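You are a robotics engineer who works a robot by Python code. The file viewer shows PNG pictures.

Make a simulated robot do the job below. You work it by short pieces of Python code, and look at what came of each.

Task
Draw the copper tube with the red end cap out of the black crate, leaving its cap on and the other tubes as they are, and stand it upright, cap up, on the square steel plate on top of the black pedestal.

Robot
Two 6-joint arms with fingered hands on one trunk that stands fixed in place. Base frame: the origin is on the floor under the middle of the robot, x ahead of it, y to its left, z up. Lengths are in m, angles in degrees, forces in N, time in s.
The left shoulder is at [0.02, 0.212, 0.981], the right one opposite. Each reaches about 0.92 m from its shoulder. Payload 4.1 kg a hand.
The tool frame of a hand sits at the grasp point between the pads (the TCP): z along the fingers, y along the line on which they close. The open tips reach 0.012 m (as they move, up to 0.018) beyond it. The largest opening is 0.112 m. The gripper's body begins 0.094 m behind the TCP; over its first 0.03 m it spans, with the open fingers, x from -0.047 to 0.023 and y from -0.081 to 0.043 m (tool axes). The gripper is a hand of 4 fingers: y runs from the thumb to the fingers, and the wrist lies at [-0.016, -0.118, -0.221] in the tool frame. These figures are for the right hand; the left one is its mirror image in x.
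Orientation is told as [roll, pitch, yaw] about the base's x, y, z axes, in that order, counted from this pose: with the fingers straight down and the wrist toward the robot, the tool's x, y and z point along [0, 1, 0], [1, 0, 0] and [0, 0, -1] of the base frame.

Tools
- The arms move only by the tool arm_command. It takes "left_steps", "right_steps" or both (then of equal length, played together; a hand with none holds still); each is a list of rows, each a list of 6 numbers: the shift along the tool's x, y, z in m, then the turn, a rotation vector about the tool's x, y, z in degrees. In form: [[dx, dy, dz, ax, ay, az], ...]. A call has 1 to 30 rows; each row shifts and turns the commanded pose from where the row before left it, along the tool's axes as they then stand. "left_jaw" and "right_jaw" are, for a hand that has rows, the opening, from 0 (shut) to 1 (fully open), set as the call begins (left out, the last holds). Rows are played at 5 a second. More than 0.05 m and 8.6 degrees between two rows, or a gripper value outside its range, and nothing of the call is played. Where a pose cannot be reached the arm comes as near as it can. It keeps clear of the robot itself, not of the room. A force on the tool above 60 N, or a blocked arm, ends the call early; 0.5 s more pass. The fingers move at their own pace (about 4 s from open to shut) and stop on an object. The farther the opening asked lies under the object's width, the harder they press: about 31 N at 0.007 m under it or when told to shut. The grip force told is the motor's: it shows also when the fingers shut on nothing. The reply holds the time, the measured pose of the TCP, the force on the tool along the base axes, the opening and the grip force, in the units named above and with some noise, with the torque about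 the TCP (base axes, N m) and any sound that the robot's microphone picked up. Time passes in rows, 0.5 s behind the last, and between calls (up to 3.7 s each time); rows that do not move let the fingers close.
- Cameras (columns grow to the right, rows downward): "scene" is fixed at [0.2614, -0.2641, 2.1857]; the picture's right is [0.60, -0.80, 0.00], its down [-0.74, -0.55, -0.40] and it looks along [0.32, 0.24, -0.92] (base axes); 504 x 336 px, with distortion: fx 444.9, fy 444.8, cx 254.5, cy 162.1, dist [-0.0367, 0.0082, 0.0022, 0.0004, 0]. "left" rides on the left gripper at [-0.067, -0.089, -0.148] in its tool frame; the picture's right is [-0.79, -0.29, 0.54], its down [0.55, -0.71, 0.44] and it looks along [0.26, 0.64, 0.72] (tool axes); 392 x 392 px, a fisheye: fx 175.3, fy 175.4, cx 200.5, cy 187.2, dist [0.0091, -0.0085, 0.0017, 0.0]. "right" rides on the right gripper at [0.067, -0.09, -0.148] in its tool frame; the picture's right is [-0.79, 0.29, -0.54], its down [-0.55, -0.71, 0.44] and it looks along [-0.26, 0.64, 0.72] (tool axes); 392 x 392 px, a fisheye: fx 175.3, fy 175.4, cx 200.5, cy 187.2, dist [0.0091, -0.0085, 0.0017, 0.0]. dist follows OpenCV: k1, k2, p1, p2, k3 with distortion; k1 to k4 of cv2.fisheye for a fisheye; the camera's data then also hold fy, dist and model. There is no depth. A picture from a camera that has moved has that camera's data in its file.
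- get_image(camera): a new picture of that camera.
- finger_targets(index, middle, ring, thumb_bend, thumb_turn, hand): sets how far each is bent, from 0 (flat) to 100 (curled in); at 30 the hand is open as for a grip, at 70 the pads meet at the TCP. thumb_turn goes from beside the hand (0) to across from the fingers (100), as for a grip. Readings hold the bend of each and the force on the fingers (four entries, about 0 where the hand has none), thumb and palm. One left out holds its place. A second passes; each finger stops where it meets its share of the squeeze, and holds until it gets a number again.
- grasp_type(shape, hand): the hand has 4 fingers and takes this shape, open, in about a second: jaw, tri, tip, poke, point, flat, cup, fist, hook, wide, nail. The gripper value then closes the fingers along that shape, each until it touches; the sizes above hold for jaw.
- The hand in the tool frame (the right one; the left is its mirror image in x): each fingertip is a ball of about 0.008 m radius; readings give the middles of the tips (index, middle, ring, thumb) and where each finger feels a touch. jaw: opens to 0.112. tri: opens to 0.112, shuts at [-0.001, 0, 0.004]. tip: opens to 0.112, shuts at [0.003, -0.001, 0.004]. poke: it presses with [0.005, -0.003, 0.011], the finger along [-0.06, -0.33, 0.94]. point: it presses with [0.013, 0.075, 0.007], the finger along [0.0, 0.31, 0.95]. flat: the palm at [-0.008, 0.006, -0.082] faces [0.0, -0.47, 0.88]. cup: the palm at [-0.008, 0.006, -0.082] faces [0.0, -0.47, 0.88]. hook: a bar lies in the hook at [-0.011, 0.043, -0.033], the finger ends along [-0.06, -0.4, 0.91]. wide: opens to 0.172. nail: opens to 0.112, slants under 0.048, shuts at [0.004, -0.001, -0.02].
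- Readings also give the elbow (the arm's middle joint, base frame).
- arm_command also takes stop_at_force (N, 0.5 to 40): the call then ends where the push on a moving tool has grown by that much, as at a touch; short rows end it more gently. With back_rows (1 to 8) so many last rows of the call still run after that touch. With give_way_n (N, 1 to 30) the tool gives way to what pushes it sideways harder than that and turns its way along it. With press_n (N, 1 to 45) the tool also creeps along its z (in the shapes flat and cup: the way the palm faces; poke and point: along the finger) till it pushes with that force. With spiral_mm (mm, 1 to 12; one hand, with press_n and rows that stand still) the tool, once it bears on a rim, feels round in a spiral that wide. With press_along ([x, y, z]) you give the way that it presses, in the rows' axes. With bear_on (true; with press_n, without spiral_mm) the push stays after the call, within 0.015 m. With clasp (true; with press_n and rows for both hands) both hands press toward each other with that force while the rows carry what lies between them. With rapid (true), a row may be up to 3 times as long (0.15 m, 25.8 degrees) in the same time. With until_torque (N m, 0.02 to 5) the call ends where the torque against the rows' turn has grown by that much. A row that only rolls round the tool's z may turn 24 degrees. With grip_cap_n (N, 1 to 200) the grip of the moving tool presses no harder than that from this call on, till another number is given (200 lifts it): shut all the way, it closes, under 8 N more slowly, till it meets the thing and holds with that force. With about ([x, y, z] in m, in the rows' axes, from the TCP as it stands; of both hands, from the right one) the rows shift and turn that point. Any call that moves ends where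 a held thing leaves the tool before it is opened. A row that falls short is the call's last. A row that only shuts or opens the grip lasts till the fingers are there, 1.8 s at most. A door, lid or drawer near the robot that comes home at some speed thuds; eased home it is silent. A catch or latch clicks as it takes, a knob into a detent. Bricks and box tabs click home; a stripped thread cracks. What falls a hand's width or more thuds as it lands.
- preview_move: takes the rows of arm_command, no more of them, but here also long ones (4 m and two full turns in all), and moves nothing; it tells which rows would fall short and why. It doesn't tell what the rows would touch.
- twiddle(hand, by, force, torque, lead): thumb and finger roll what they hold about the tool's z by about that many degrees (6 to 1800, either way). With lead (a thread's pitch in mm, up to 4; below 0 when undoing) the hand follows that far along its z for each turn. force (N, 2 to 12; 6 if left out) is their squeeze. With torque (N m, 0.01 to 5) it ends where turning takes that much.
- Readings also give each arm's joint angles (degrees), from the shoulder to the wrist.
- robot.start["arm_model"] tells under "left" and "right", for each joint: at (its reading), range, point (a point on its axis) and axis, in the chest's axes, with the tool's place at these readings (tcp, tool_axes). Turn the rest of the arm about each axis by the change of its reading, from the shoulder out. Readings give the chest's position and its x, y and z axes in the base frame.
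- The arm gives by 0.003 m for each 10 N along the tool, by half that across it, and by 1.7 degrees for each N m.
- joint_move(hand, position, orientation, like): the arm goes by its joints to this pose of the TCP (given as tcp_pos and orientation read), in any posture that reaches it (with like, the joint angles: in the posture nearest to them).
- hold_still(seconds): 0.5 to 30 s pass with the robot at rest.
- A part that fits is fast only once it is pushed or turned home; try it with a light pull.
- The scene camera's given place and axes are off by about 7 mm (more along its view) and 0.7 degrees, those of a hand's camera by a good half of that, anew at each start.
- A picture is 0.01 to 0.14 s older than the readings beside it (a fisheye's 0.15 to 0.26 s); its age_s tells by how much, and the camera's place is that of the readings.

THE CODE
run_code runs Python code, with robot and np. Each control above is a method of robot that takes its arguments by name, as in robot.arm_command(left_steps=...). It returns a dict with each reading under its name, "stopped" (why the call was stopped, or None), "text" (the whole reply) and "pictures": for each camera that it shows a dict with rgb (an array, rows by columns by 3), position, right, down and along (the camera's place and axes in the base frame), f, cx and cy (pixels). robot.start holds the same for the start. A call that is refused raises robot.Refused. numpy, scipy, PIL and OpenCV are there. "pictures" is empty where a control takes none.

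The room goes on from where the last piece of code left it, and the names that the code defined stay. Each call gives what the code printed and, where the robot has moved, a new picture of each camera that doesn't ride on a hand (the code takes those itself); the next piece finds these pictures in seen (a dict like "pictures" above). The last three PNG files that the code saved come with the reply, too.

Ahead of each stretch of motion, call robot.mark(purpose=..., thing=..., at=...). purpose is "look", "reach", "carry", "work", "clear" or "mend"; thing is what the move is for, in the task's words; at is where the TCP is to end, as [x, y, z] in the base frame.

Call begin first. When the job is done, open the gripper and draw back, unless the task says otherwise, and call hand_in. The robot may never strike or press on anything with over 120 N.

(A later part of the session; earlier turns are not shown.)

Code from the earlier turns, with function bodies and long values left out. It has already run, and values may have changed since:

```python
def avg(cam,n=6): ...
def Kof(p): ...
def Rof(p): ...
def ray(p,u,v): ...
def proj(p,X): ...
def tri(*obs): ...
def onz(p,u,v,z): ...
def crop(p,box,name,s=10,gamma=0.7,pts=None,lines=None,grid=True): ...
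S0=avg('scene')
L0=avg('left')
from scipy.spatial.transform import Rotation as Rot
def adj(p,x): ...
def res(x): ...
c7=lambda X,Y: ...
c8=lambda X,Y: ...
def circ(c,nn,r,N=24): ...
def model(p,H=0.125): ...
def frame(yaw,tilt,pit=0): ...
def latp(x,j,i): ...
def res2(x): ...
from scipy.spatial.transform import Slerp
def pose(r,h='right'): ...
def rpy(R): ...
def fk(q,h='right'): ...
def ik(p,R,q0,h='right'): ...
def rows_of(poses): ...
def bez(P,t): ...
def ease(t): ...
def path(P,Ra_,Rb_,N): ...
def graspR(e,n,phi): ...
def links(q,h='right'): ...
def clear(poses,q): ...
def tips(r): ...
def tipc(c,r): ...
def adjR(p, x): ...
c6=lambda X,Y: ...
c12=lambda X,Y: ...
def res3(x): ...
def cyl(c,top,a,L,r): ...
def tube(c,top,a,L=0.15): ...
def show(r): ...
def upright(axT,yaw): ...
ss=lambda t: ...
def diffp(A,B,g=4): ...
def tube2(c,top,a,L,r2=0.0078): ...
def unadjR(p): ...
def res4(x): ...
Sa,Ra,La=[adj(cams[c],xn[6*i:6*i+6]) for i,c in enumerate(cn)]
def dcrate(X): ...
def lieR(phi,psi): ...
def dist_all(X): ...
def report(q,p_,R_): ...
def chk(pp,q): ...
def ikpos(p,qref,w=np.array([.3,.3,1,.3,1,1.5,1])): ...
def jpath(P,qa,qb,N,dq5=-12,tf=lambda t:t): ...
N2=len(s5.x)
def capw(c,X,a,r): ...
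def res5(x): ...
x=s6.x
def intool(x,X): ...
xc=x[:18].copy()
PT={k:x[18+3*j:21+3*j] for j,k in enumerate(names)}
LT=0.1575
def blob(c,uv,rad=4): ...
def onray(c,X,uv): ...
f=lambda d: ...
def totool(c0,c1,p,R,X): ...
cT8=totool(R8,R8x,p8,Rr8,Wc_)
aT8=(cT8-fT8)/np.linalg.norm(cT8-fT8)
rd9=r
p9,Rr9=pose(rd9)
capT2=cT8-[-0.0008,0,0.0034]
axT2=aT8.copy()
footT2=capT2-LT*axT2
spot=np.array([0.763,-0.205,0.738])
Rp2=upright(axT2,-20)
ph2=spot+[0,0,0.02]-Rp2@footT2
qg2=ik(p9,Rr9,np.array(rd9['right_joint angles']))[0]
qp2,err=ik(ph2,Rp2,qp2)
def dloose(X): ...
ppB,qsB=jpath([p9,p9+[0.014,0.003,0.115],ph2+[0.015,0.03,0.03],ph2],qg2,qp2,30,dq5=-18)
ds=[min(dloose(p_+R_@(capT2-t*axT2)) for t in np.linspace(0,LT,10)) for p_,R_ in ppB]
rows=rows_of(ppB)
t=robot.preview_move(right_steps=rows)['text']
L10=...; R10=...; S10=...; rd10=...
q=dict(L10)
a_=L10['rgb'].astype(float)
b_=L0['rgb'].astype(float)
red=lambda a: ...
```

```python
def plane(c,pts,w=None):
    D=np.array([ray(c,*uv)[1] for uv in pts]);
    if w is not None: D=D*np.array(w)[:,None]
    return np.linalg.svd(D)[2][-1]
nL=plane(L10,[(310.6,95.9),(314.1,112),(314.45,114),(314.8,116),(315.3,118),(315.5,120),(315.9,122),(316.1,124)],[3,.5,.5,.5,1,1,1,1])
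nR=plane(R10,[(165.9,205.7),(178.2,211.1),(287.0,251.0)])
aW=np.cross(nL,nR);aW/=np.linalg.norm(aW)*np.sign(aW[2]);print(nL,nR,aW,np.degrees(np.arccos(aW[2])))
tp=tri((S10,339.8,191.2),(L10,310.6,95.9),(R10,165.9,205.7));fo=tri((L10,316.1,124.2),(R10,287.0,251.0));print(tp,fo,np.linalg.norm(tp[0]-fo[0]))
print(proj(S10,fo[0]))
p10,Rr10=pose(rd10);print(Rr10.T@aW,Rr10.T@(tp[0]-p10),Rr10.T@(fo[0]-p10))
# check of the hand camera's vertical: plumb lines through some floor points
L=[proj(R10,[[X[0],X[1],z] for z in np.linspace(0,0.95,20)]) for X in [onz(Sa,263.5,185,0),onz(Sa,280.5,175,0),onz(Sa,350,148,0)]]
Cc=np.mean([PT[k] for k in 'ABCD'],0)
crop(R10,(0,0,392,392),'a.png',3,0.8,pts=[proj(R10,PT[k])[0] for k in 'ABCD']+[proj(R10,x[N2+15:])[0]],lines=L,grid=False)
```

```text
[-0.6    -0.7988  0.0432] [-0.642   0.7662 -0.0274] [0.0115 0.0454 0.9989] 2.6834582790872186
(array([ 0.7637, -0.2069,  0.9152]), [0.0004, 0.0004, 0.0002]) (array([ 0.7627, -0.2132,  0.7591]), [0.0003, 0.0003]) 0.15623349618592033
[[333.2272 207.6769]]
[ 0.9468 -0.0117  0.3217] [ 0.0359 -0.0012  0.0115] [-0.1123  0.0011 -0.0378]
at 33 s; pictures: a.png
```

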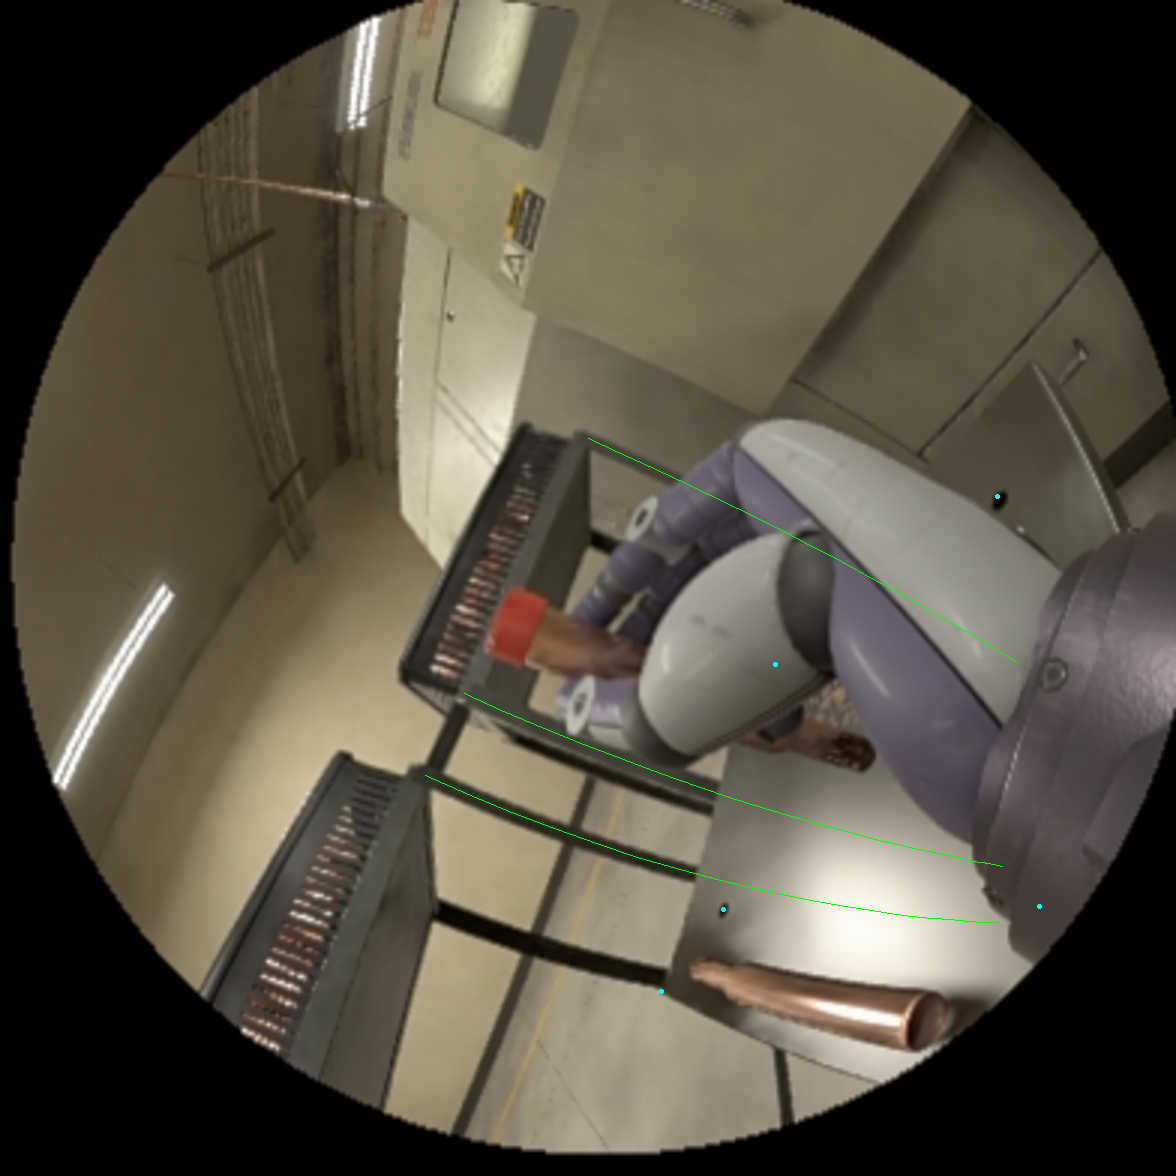

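```python
a2=(tp[0]-fo[0]);a2/=np.linalg.norm(a2);aW=0.7*aW+0.3*a2;aW/=np.linalg.norm(aW)
rv=np.cross(aW,[0,0,1]);Q=Rot.from_rotvec(rv).as_matrix()
footT2=Rr10.T@(fo[0]-p10);axT2=Rr10.T@aW;capT2=footT2+0.1565*axT2
Rp3=Q@Rr10;ph3=np.array([0.763,-0.208,0.745])-Rp3@footT2
pp=path([p10,ph3],Rr10,Rp3,5);rows=rows_of(pp);t=robot.preview_move(right_steps=rows)['text'];print(t,ph3)
robot.mark(purpose='carry',thing='copper tube with the red end cap',at=[float(v) for v in ph3-[0,0,0.006]])
r=robot.arm_command(right_steps=rows,stop_at_force=3);show(r);rd11=r
R11=adjR(avg('right',10),xc[6:12]);S11=adj(avg('scene',10),xc[:6]);L11=adj(avg('left',10),xc[12:18])
p_,R_=pose(r);Z=np.array([0,0,1.])
crop(R11,(150,180,310,275),'a.png',8,0.8,lines=tube2(R11,p_+R_@capT2,Z,0.1565))
crop(diffp(L11,L0,4),(295,88,335,140),'b.png',18,1,lines=tube2(L11,p_+R_@capT2,Z,0.1565))
crop(S11,(305,175,360,230),'c.png',15,0.7,lines=tube2(S11,p_+R_@capT2,Z,0.1565))
a_=L11['rgb'].astype(float)
for v in range(112,133,2): print(v,(a_[v,308:321]-b_[v,308:321]).mean(1).round(0))
```

```text
every row is in reach
right fingertips at the last pose, as now bent (base frame): [[0.778, -0.211, 0.872], [0.778, -0.206, 0.854], [0.723, -0.247, 0.817], [0.748, -0.2, 0.865]] [ 0.7633 -0.2083  0.8635]
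stopped None
clock: 34.5
right_tcp_pos: [0.7643, -0.2076, 0.8636]
right_orientation: [108.4, 0.5, -19.9]
right_force: [0.0, -0.3, -0.2]
right_moment: [0.0, 0.02, 0.01]
right_finger_gap: 0.014
right_grasp_force: 15.6
right_shape: tri
right_bend: [65.0, 66.0, 100.0, 64.0, 100.0]
right_finger forces: [9.0, 6.5, 0.0, 0.1, 14.9, 0.1]
right_fingertips: [[0.0069, 0.015, 0.0046], [-0.0116, 0.0129, 0.0037], [-0.0275, -0.0249, -0.0631], [-0.0001, -0.0178, 0.0029]]
right_touch: [[0.0068, 0.0097, 0.004], [-0.0101, 0.0087, 0.0007], -, [0.0001, -0.0108, 0.0011]]
right_joint angles: [22.6, 80.0, 0.0, 42.2, 112.2, 64.4, -43.5]
right_elbow: [0.3668, -0.3556, 0.959]
right joints allow a turn about the tool's z of: [70.0, -20.0]
112 [ -3.  -2.  -3. -10. -25. -37. -34. -25. -13.  -1.   5.   4.  -1.]
114 [ -4.  -3.  -5. -11. -28. -44. -48. -41. -28. -11.  -2.  -0.  -4.]
116 [ -5.  -6.  -6. -12. -29. -49. -56. -52. -40. -22.  -9.  -6.  -4.]
118 [ -8.  -7.  -8. -11. -24. -46. -60. -61. -51. -32. -17. -10.  -8.]
120 [-11. -11. -10. -10. -17. -37. -59. -65. -56. -37. -22. -15. -13.]
122 [-13. -14. -14. -13. -15. -26. -51. -68. -58. -37. -22. -18. -18.]
124 [-14. -16. -17. -17. -18. -27. -47. -66. -60. -39. -25. -20. -21.]
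126 [-16. -18. -20. -21. -22. -27. -40. -56. -56. -39. -25. -21. -22.]
128 [-18. -21. -23. -26. -27. -29. -35. -43. -42. -33. -24. -21. -22.]
130 [-22. -24. -26. -28. -30. -31. -33. -33. -32. -29. -25. -22. -22.]
132 [-24. -25. -26. -27. -27. -28. -29. -29. -27. -27. -25. -24. -22.]
at 35 s; pictures: scene, a.png, b.png, c.png
```

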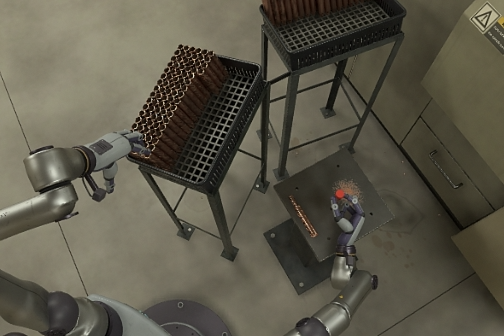

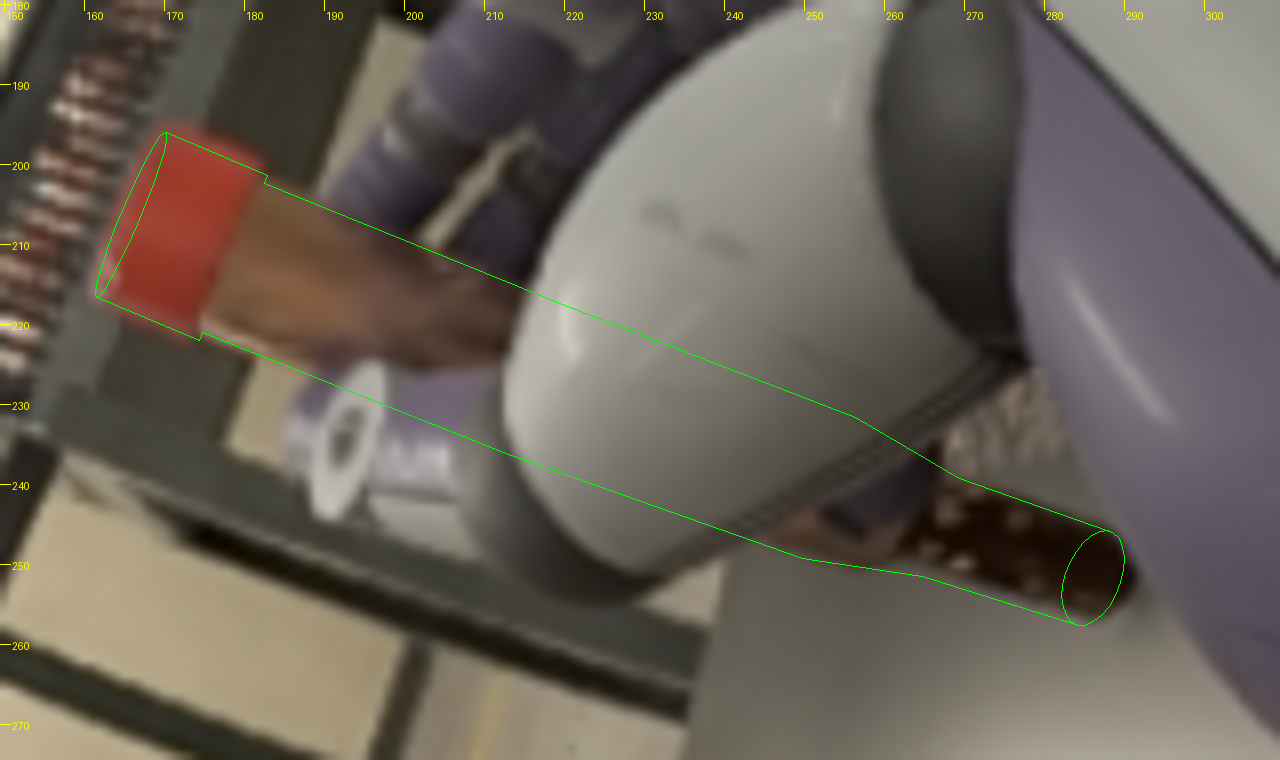

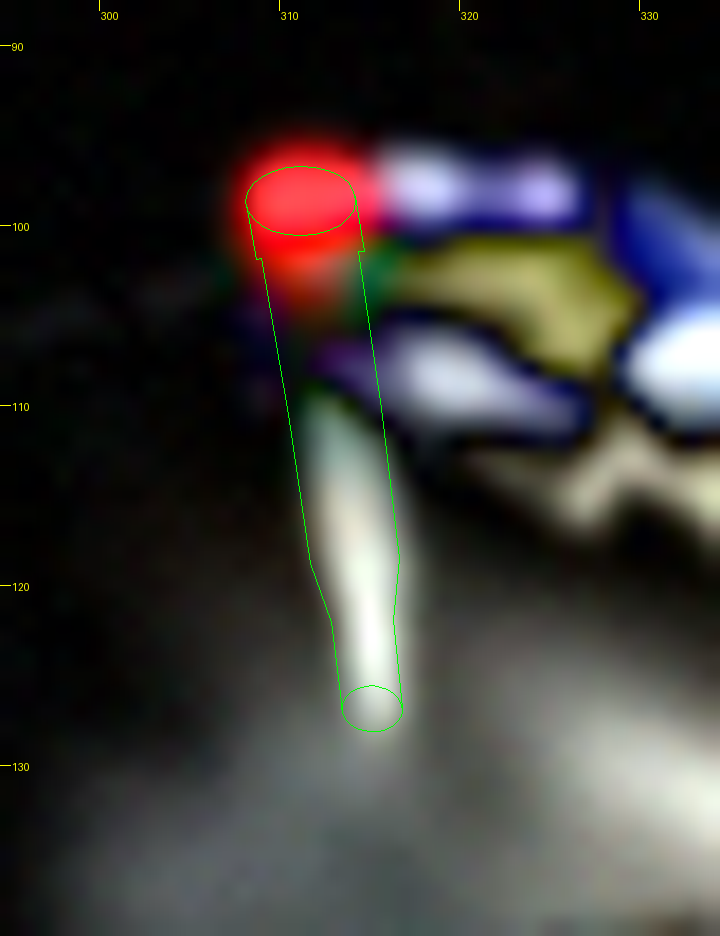

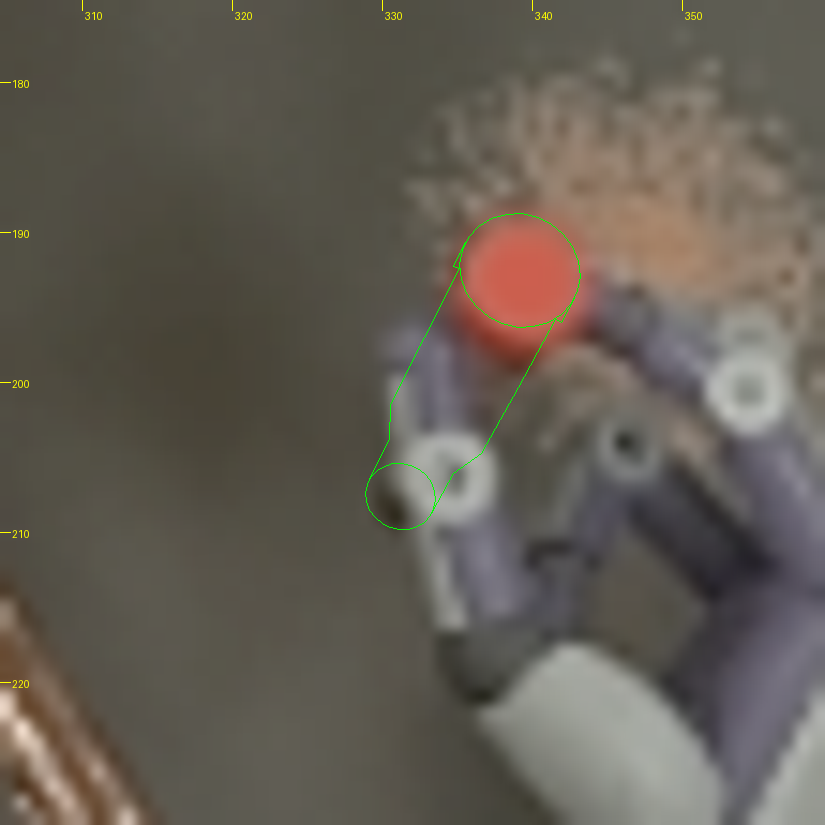

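```python
p11,Rr11=pose(rd11);dn=Rr11.T@np.array([0,0,-0.0008])
r=robot.arm_command(right_steps=[[*map(float,dn),0,0,0]]*14,stop_at_force=2);show(r);rd12=r
R12=adjR(avg('right',8),xc[6:12]);L12=adj(avg('left',8),xc[12:18])
p_,R_=pose(r)
crop(R12,(150,180,310,275),'a.png',8,0.8,lines=tube2(R12,p_+R_@capT2,Z,0.1565))
crop(diffp(L12,L0,4),(295,88,335,140),'b.png',18,1,lines=tube2(L12,p_+R_@capT2,Z,0.1565))
crop(L12,(270,70,392,180),'c.png',8,0.7)
```

```text
stopped stopped in row 8 (right hand): the force on the tool changed by as much as was asked; the commanded pose now lies on the row's line, as far along as the tool got
clock: 36.7
right_tcp_pos: [0.7634, -0.208, 0.8602]
right_orientation: [108.4, 0.5, -19.9]
right_force: [0.2, -0.4, 0.3]
right_moment: [-0.01, -0.01, -0.02]
right_finger_gap: 0.014
right_grasp_force: 15.5
right_shape: tri
right_bend: [64.0, 66.0, 100.0, 64.0, 100.0]
right_finger forces: [8.8, 6.5, 0.0, 0.1, 14.7, 0.0]
right_fingertips: [[0.0069, 0.015, 0.0046], [-0.0116, 0.0129, 0.0037], [-0.0275, -0.0249, -0.0631], [-0.0001, -0.0178, 0.0029]]
right_touch: [[0.0072, 0.0097, 0.0038], [-0.0102, 0.0083, 0.0012], -, [-0.0001, -0.0105, 0.0015]]
right_joint angles: [22.7, 80.6, 0.0, 41.4, 112.0, 64.4, -43.4]
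right_elbow: [0.365, -0.3557, 0.9575]
right joints allow a turn about the tool's z of: [70.0, -20.0]
stopped in row 8 (right hand): the force on the tool changed by as much as was asked; the commanded pose now lies on the row's line, as far along as the tool got
at 37 s; pictures: scene, a.png, b.png, c.png
```

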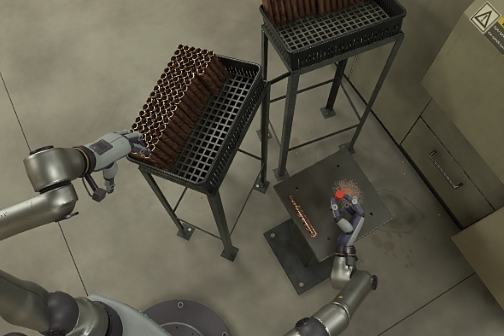

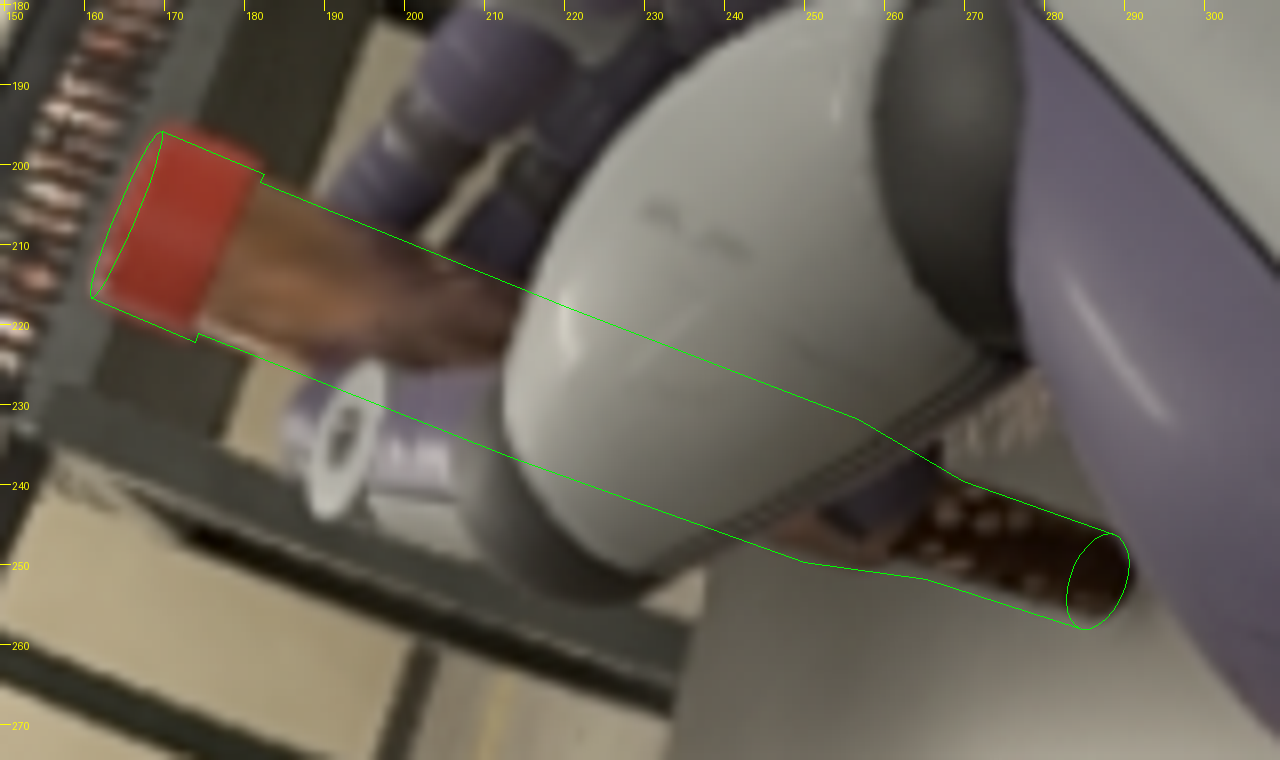

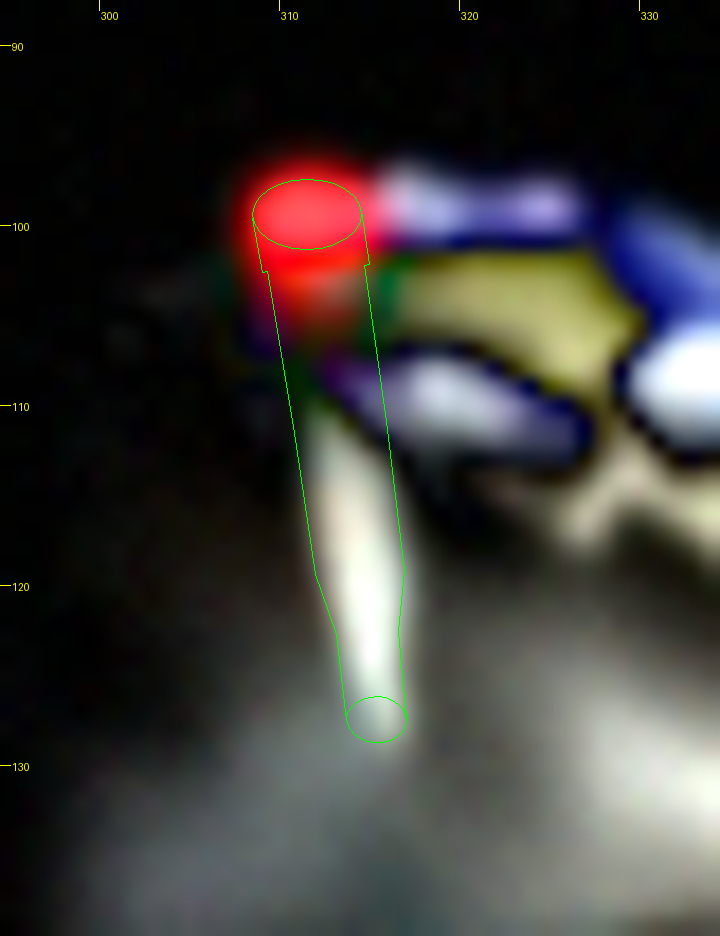

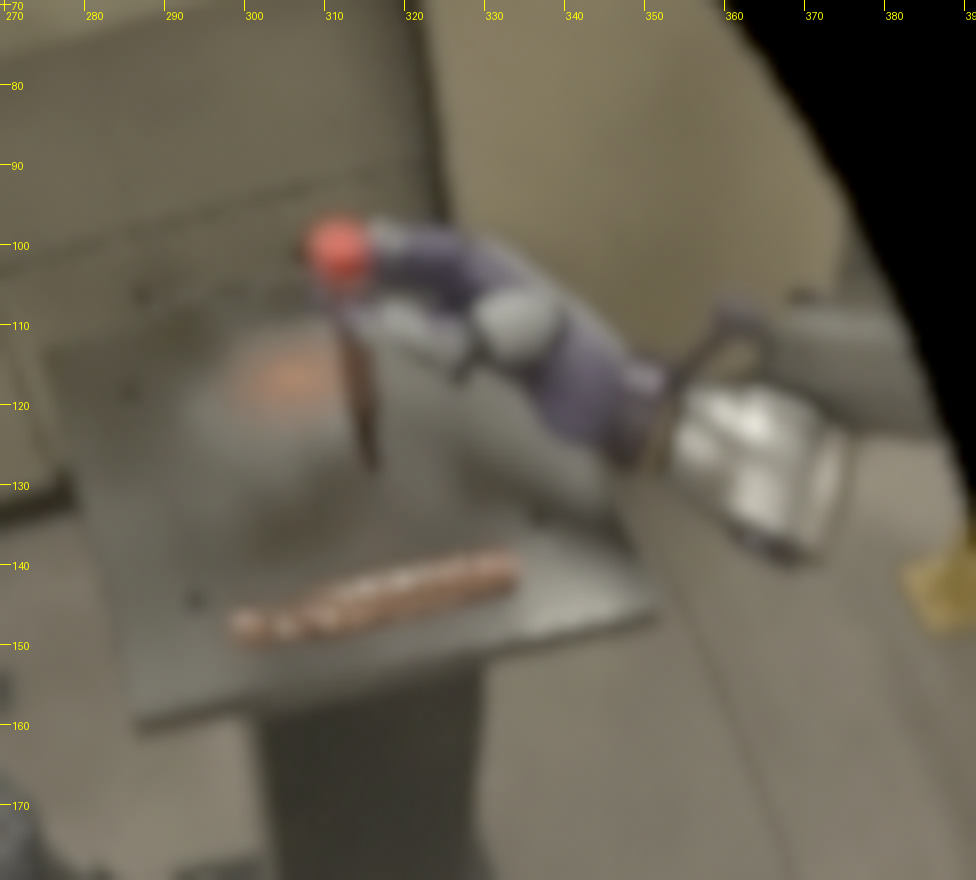

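```python
r=robot.hold_still(seconds=1.0);show(r)
```

```text
stopped None
clock: 37.7
right_tcp_pos: [0.7634, -0.208, 0.8603]
right_orientation: [108.4, 0.5, -19.9]
right_force: [0.2, -0.2, -0.8]
right_mean force: [0.39, -0.09, 0.39]
right_moment: [0.0, -0.03, -0.03]
right_finger_gap: 0.014
right_grasp_force: 16.0
right_shape: tri
right_bend: [64.0, 66.0, 100.0, 64.0, 100.0]
right_finger forces: [8.9, 6.5, 0.0, 0.0, 14.7, 0.1]
right_fingertips: [[0.0069, 0.015, 0.0046], [-0.0116, 0.0129, 0.0037], [-0.0275, -0.0249, -0.0631], [-0.0001, -0.0178, 0.0029]]
right_touch: [[0.0062, 0.01, 0.0038], [-0.0104, 0.0082, 0.0004], -, [0.0006, -0.0112, 0.0023]]
right_joint angles: [22.7, 80.6, 0.0, 41.4, 112.0, 64.4, -43.4]
right_elbow: [0.365, -0.3557, 0.9575]
at 38 s; pictures: scene
```

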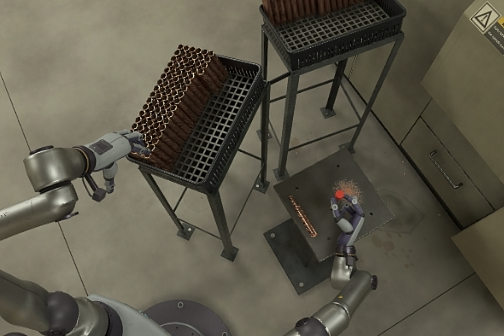

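```python
p12,Rr12=pose(rd12);back=-Rr12[:,2].copy();back[2]=0;back/=np.linalg.norm(back)
pend=p12+0.11*back+[-0.02,0,0.09]
robot.mark(purpose='clear',thing='copper tube with the red end cap',at=[float(v) for v in pend])
r=robot.arm_command(right_steps=[[0]*6],grip_cap_n=3);show(r)
r=robot.arm_command(right_steps=[[0]*6]*3,right_jaw=0.38);show(r);rd13=r
R13=adjR(avg('right',8),xc[6:12]);S13=adj(avg('scene',8),xc[:6])
crop(R13,(150,170,310,275),'a.png',8,0.8,lines=tube2(R13,p12+Rr12@capT2,Z,0.1565))
crop(S13,(305,175,365,235),'c.png',14,0.7)
```

```text
stopped None
clock: 38.3
right_tcp_pos: [0.7634, -0.2081, 0.8604]
right_orientation: [108.4, 0.5, -19.9]
right_force: [0.5, 0.1, 0.7]
right_mean force: [-0.31, 0.43, 0.51]
right_moment: [0.02, -0.01, 0.02]
right_finger_gap: 0.0138
right_grasp_force: 5.6
right_shape: tri
right_bend: [65.0, 66.0, 100.0, 64.0, 100.0]
right_finger forces: [5.5, 3.1, 0.0, 0.0, 7.9, 0.0]
right_fingertips: [[0.0069, 0.015, 0.0046], [-0.0116, 0.0129, 0.0037], [-0.0275, -0.0249, -0.0631], [-0.0009, -0.018, 0.0036]]
right_touch: [[0.0069, 0.0085, 0.0039], [-0.01, 0.0082, 0.0006], -, [-0.0001, -0.0128, 0.0019]]
right_joint angles: [22.7, 80.6, 0.0, 41.4, 112.0, 64.4, -43.3]
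right_elbow: [0.3596, -0.3556, 0.9568]
right joints allow a turn about the tool's z of: [70.0, -20.0]
stopped None
clock: 40.2
right_tcp_pos: [0.7634, -0.2081, 0.8602]
right_orientation: [108.4, 0.5, -19.9]
right_force: [0.3, 0.6, 0.3]
right_mean force: [-0.13, -0.03, 0.02]
right_moment: [0.02, 0.0, 0.02]
right_finger_gap: 0.0401
right_grasp_force: 0.0
right_shape: tri
right_bend: [54.0, 55.0, 94.0, 56.0, 100.0]
right_finger forces: [0.0, 0.0, 0.0, 0.1, 0.0, 0.0]
right_fingertips: [[0.0089, 0.0291, 0.0051], [-0.0107, 0.0283, 0.0042], [-0.0266, -0.0221, -0.0468], [0.0004, -0.03, 0.0038]]
right_joint angles: [22.7, 80.6, 0.0, 41.4, 112.0, 64.4, -43.3]
right_elbow: [0.3624, -0.3567, 0.9557]
right joints allow a turn about the tool's z of: [70.0, -20.0]
at 40 s; pictures: scene, a.png, c.png
```

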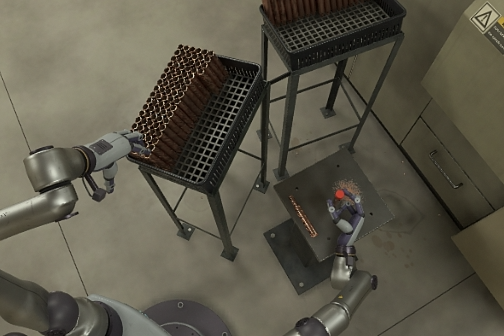

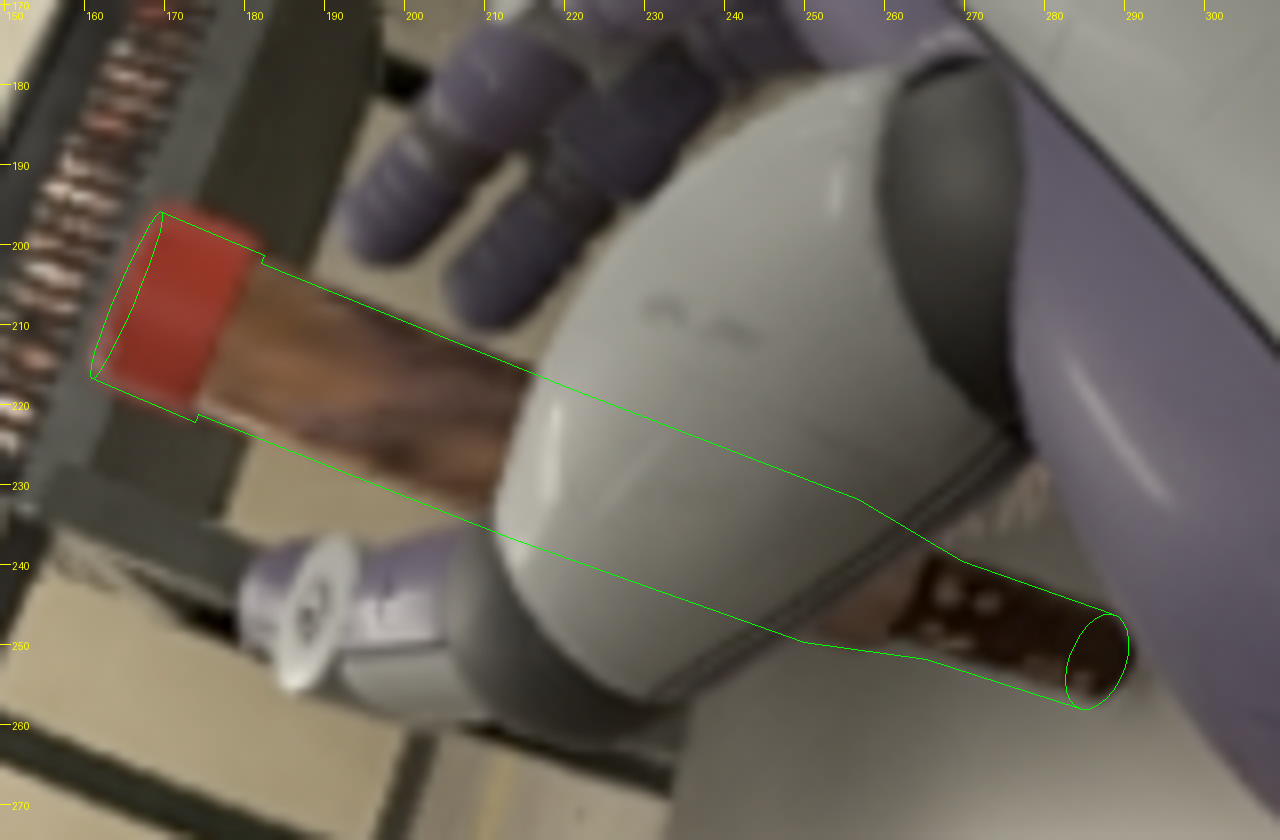

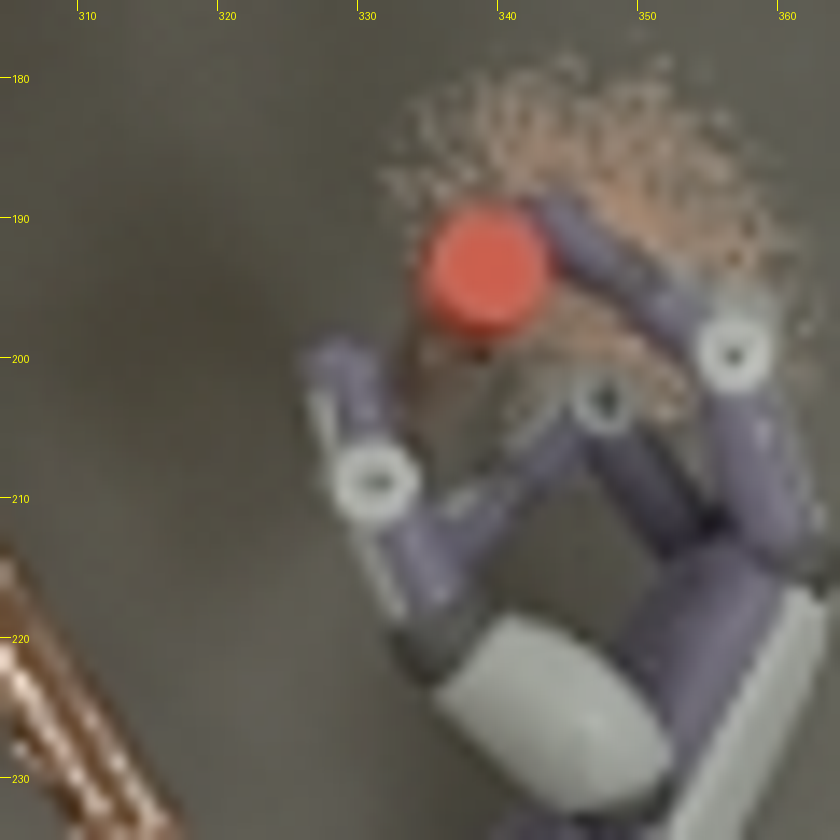

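```python
p13,Rr13=pose(rd13)
Rend=Rr13@Rot.from_euler('y',-15,degrees=True).as_matrix();print(rpy(Rend))
pend=p13+0.13*back+[-0.03,0,0.11]
sl=Slerp([0,1],Rot.from_matrix([Rr13,Rend]))
pp=[(bez([p13,p13+0.06*back+[0,0,0.005],p13+0.115*back+[0,0,0.03],pend],ease(t)),sl(ss((t-0.3)/0.7)).as_matrix()) for t in np.linspace(0,1,15)]
rows=rows_of(pp);t=robot.preview_move(right_steps=rows)['text'];print(t)
if t.startswith('every row') and rpy(Rend)[0]<100:
    robot.mark(purpose='clear',thing='copper tube with the red end cap',at=[float(v) for v in pend])
    r=robot.arm_command(right_steps=rows,right_jaw=1.0);show(r)
    R14=adjR(avg('right',6),xc[6:12]);S14=adj(avg('scene',6),xc[:6]);L14=adj(avg('left',6),xc[12:18])
    crop(R14,(0,0,392,392),'a.png',3,0.8,lines=tube2(R14,p12+Rr12@capT2,Z,0.1565),grid=False)
    crop(diffp(S14,S0,3),(110,20,420,290),'b.png',4,1)
    crop(L14,(140,70,370,260),'c.png',5,0.7)
```

```text
[ 93.4   0.5 -19.9]
every row is in reach
right fingertips at the last pose, as now bent (base frame): [[0.718, -0.336, 0.978], [0.718, -0.335, 0.958], [0.653, -0.364, 0.939], [0.662, -0.317, 0.969]]
stopped None
clock: 43.3
right_tcp_pos: [0.6884, -0.3299, 0.9693]
right_orientation: [93.6, 0.4, -20.0]
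right_force: [-0.8, -0.2, 0.6]
right_moment: [0.0, 0.0, -0.02]
right_finger_gap: 0.107
right_grasp_force: 0.1
right_shape: tri
right_bend: [30.0, 30.0, 94.0, 34.0, 97.0]
right_finger forces: [0.0, 0.0, 0.1, 0.1, 0.1, 0.1]
right_fingertips: [[0.0121, 0.063, 0.004], [-0.0111, 0.0635, 0.0037], [-0.0266, -0.0221, -0.0468], [-0.0004, -0.0638, 0.0026]]
right_joint angles: [30.8, 51.8, 0.0, 63.3, 94.1, 62.1, -38.6]
right_elbow: [0.2917, -0.4308, 1.1133]
right joints allow a turn about the tool's z of: [80.0, -60.0]
at 43 s; pictures: scene, a.png, b.png, c.png
```

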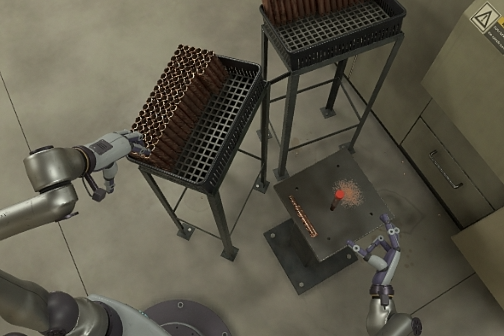

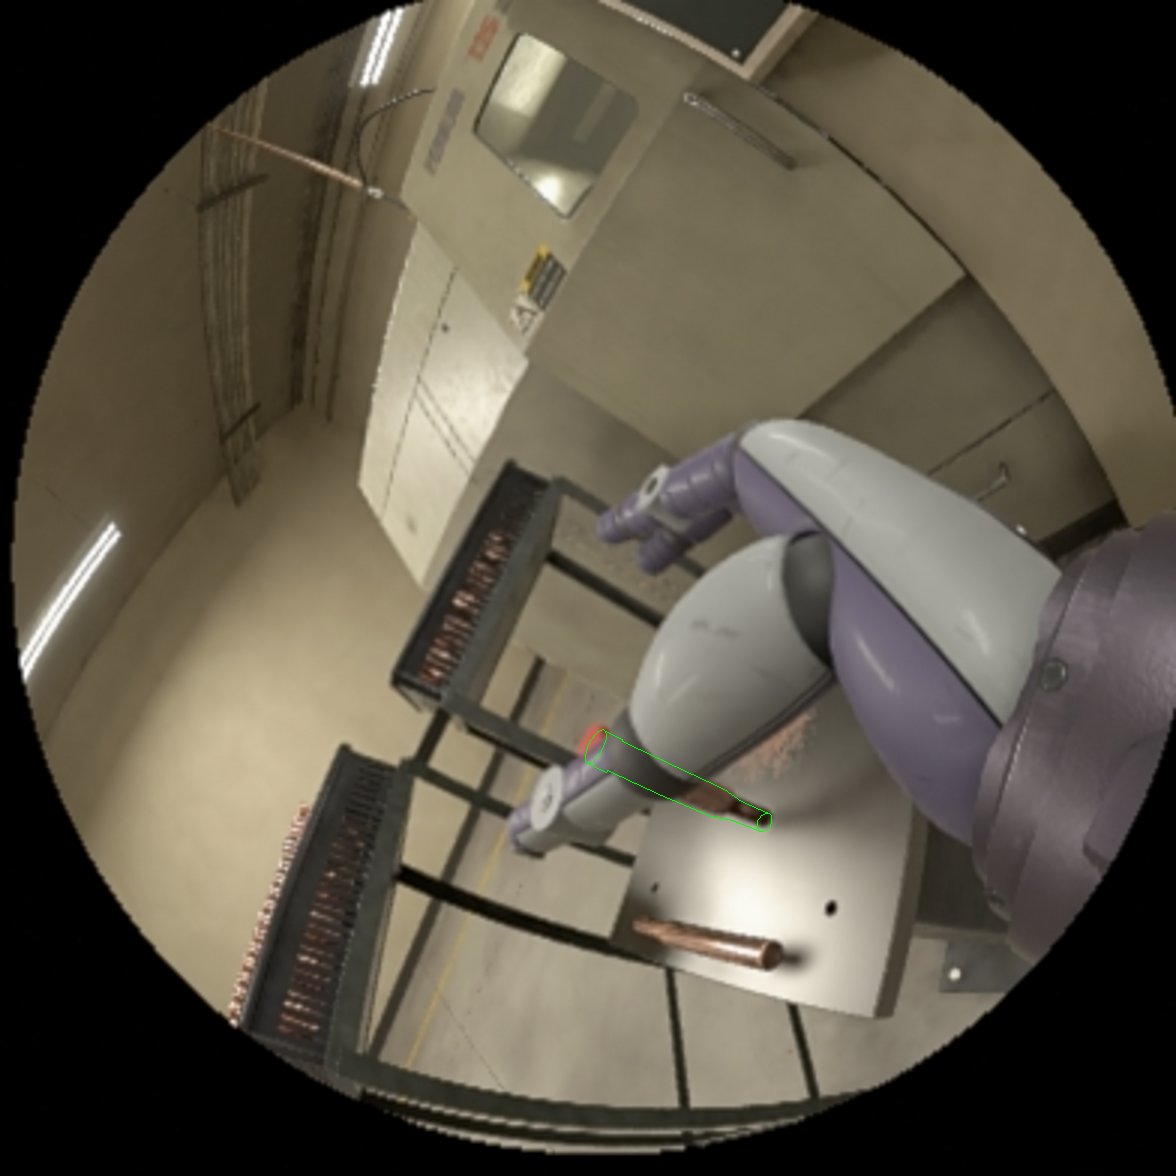

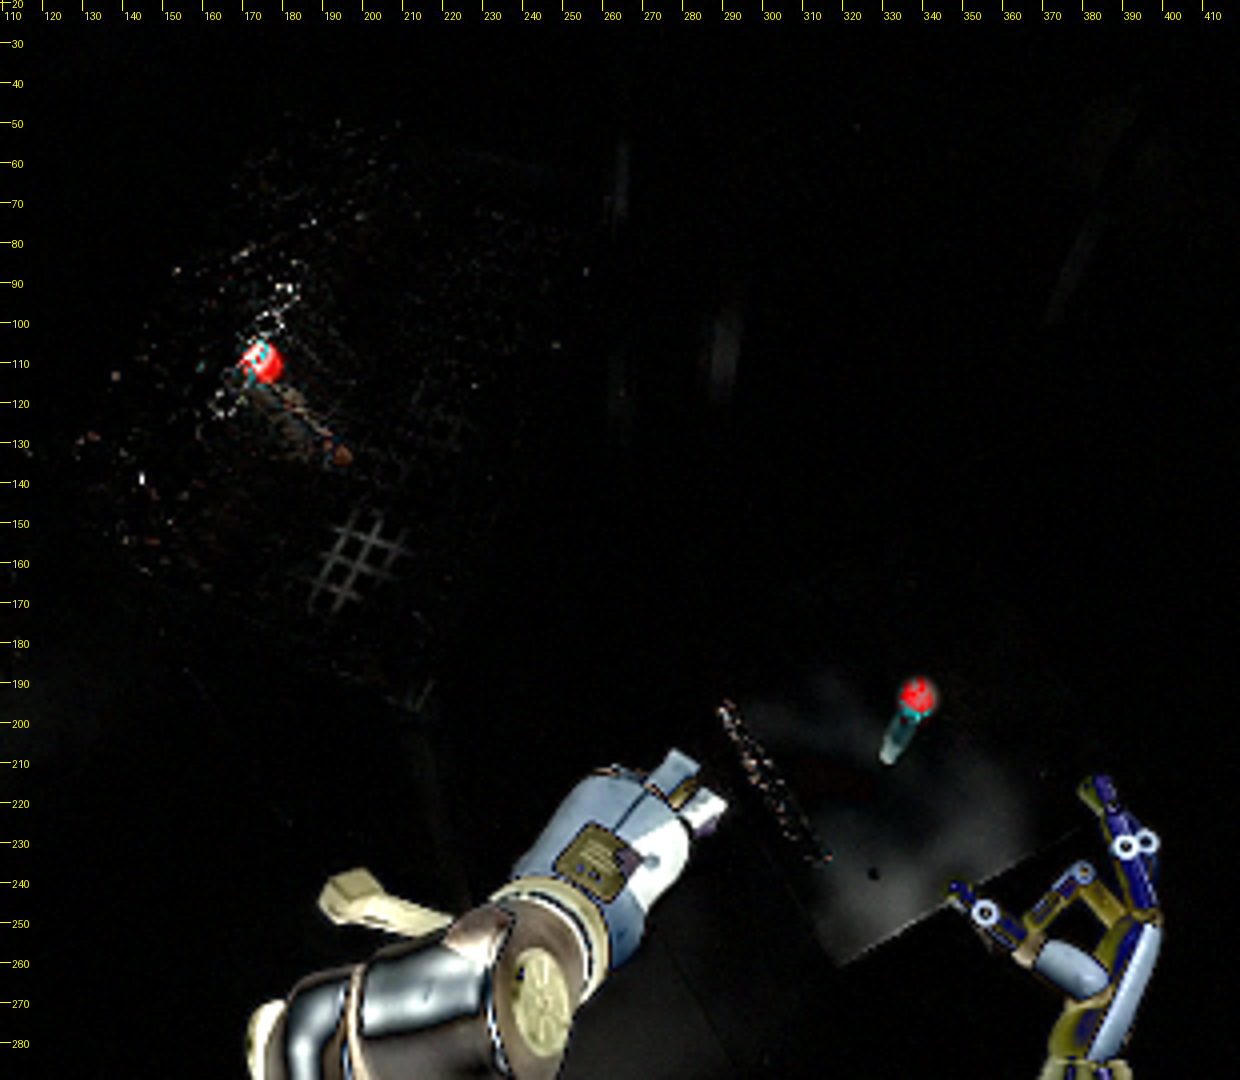

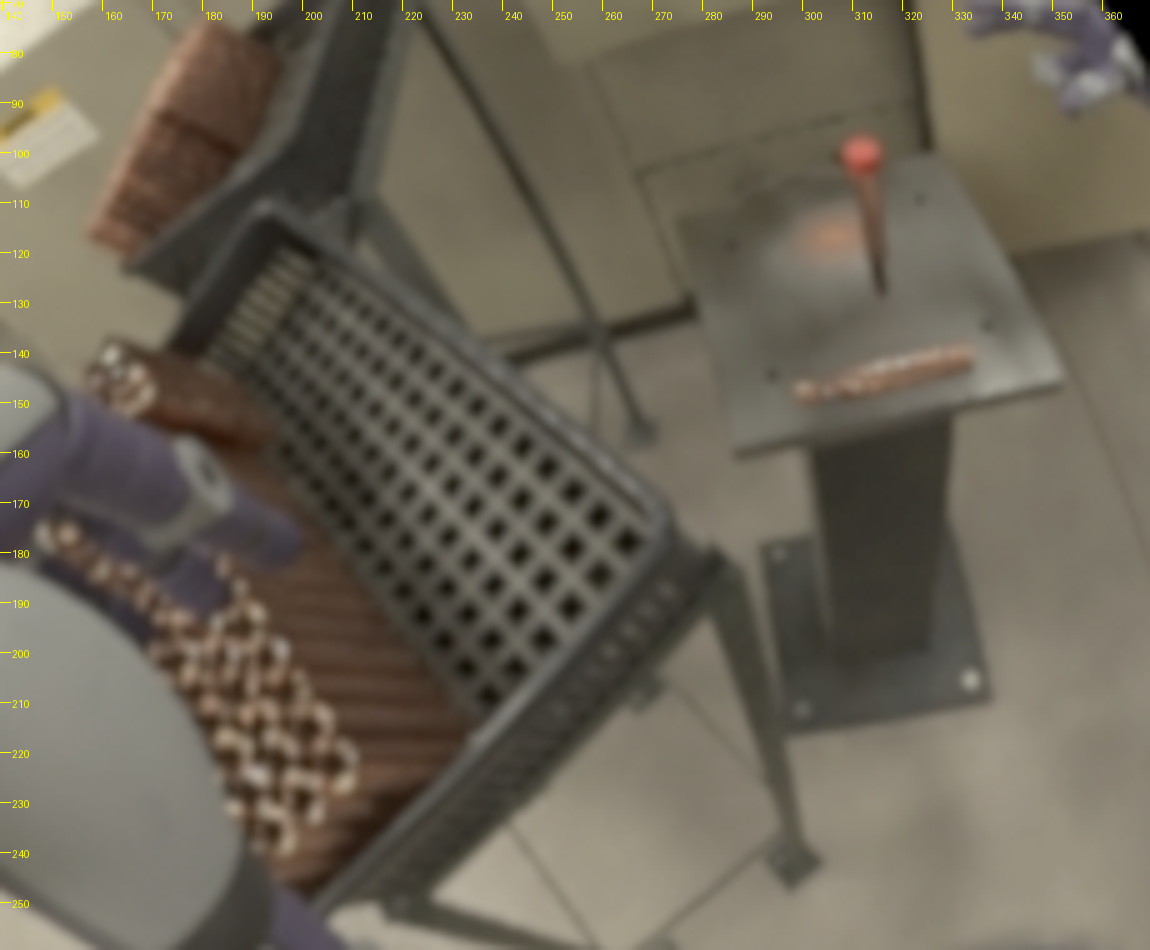

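Request:
hand_in()

```text
Handed in.
```

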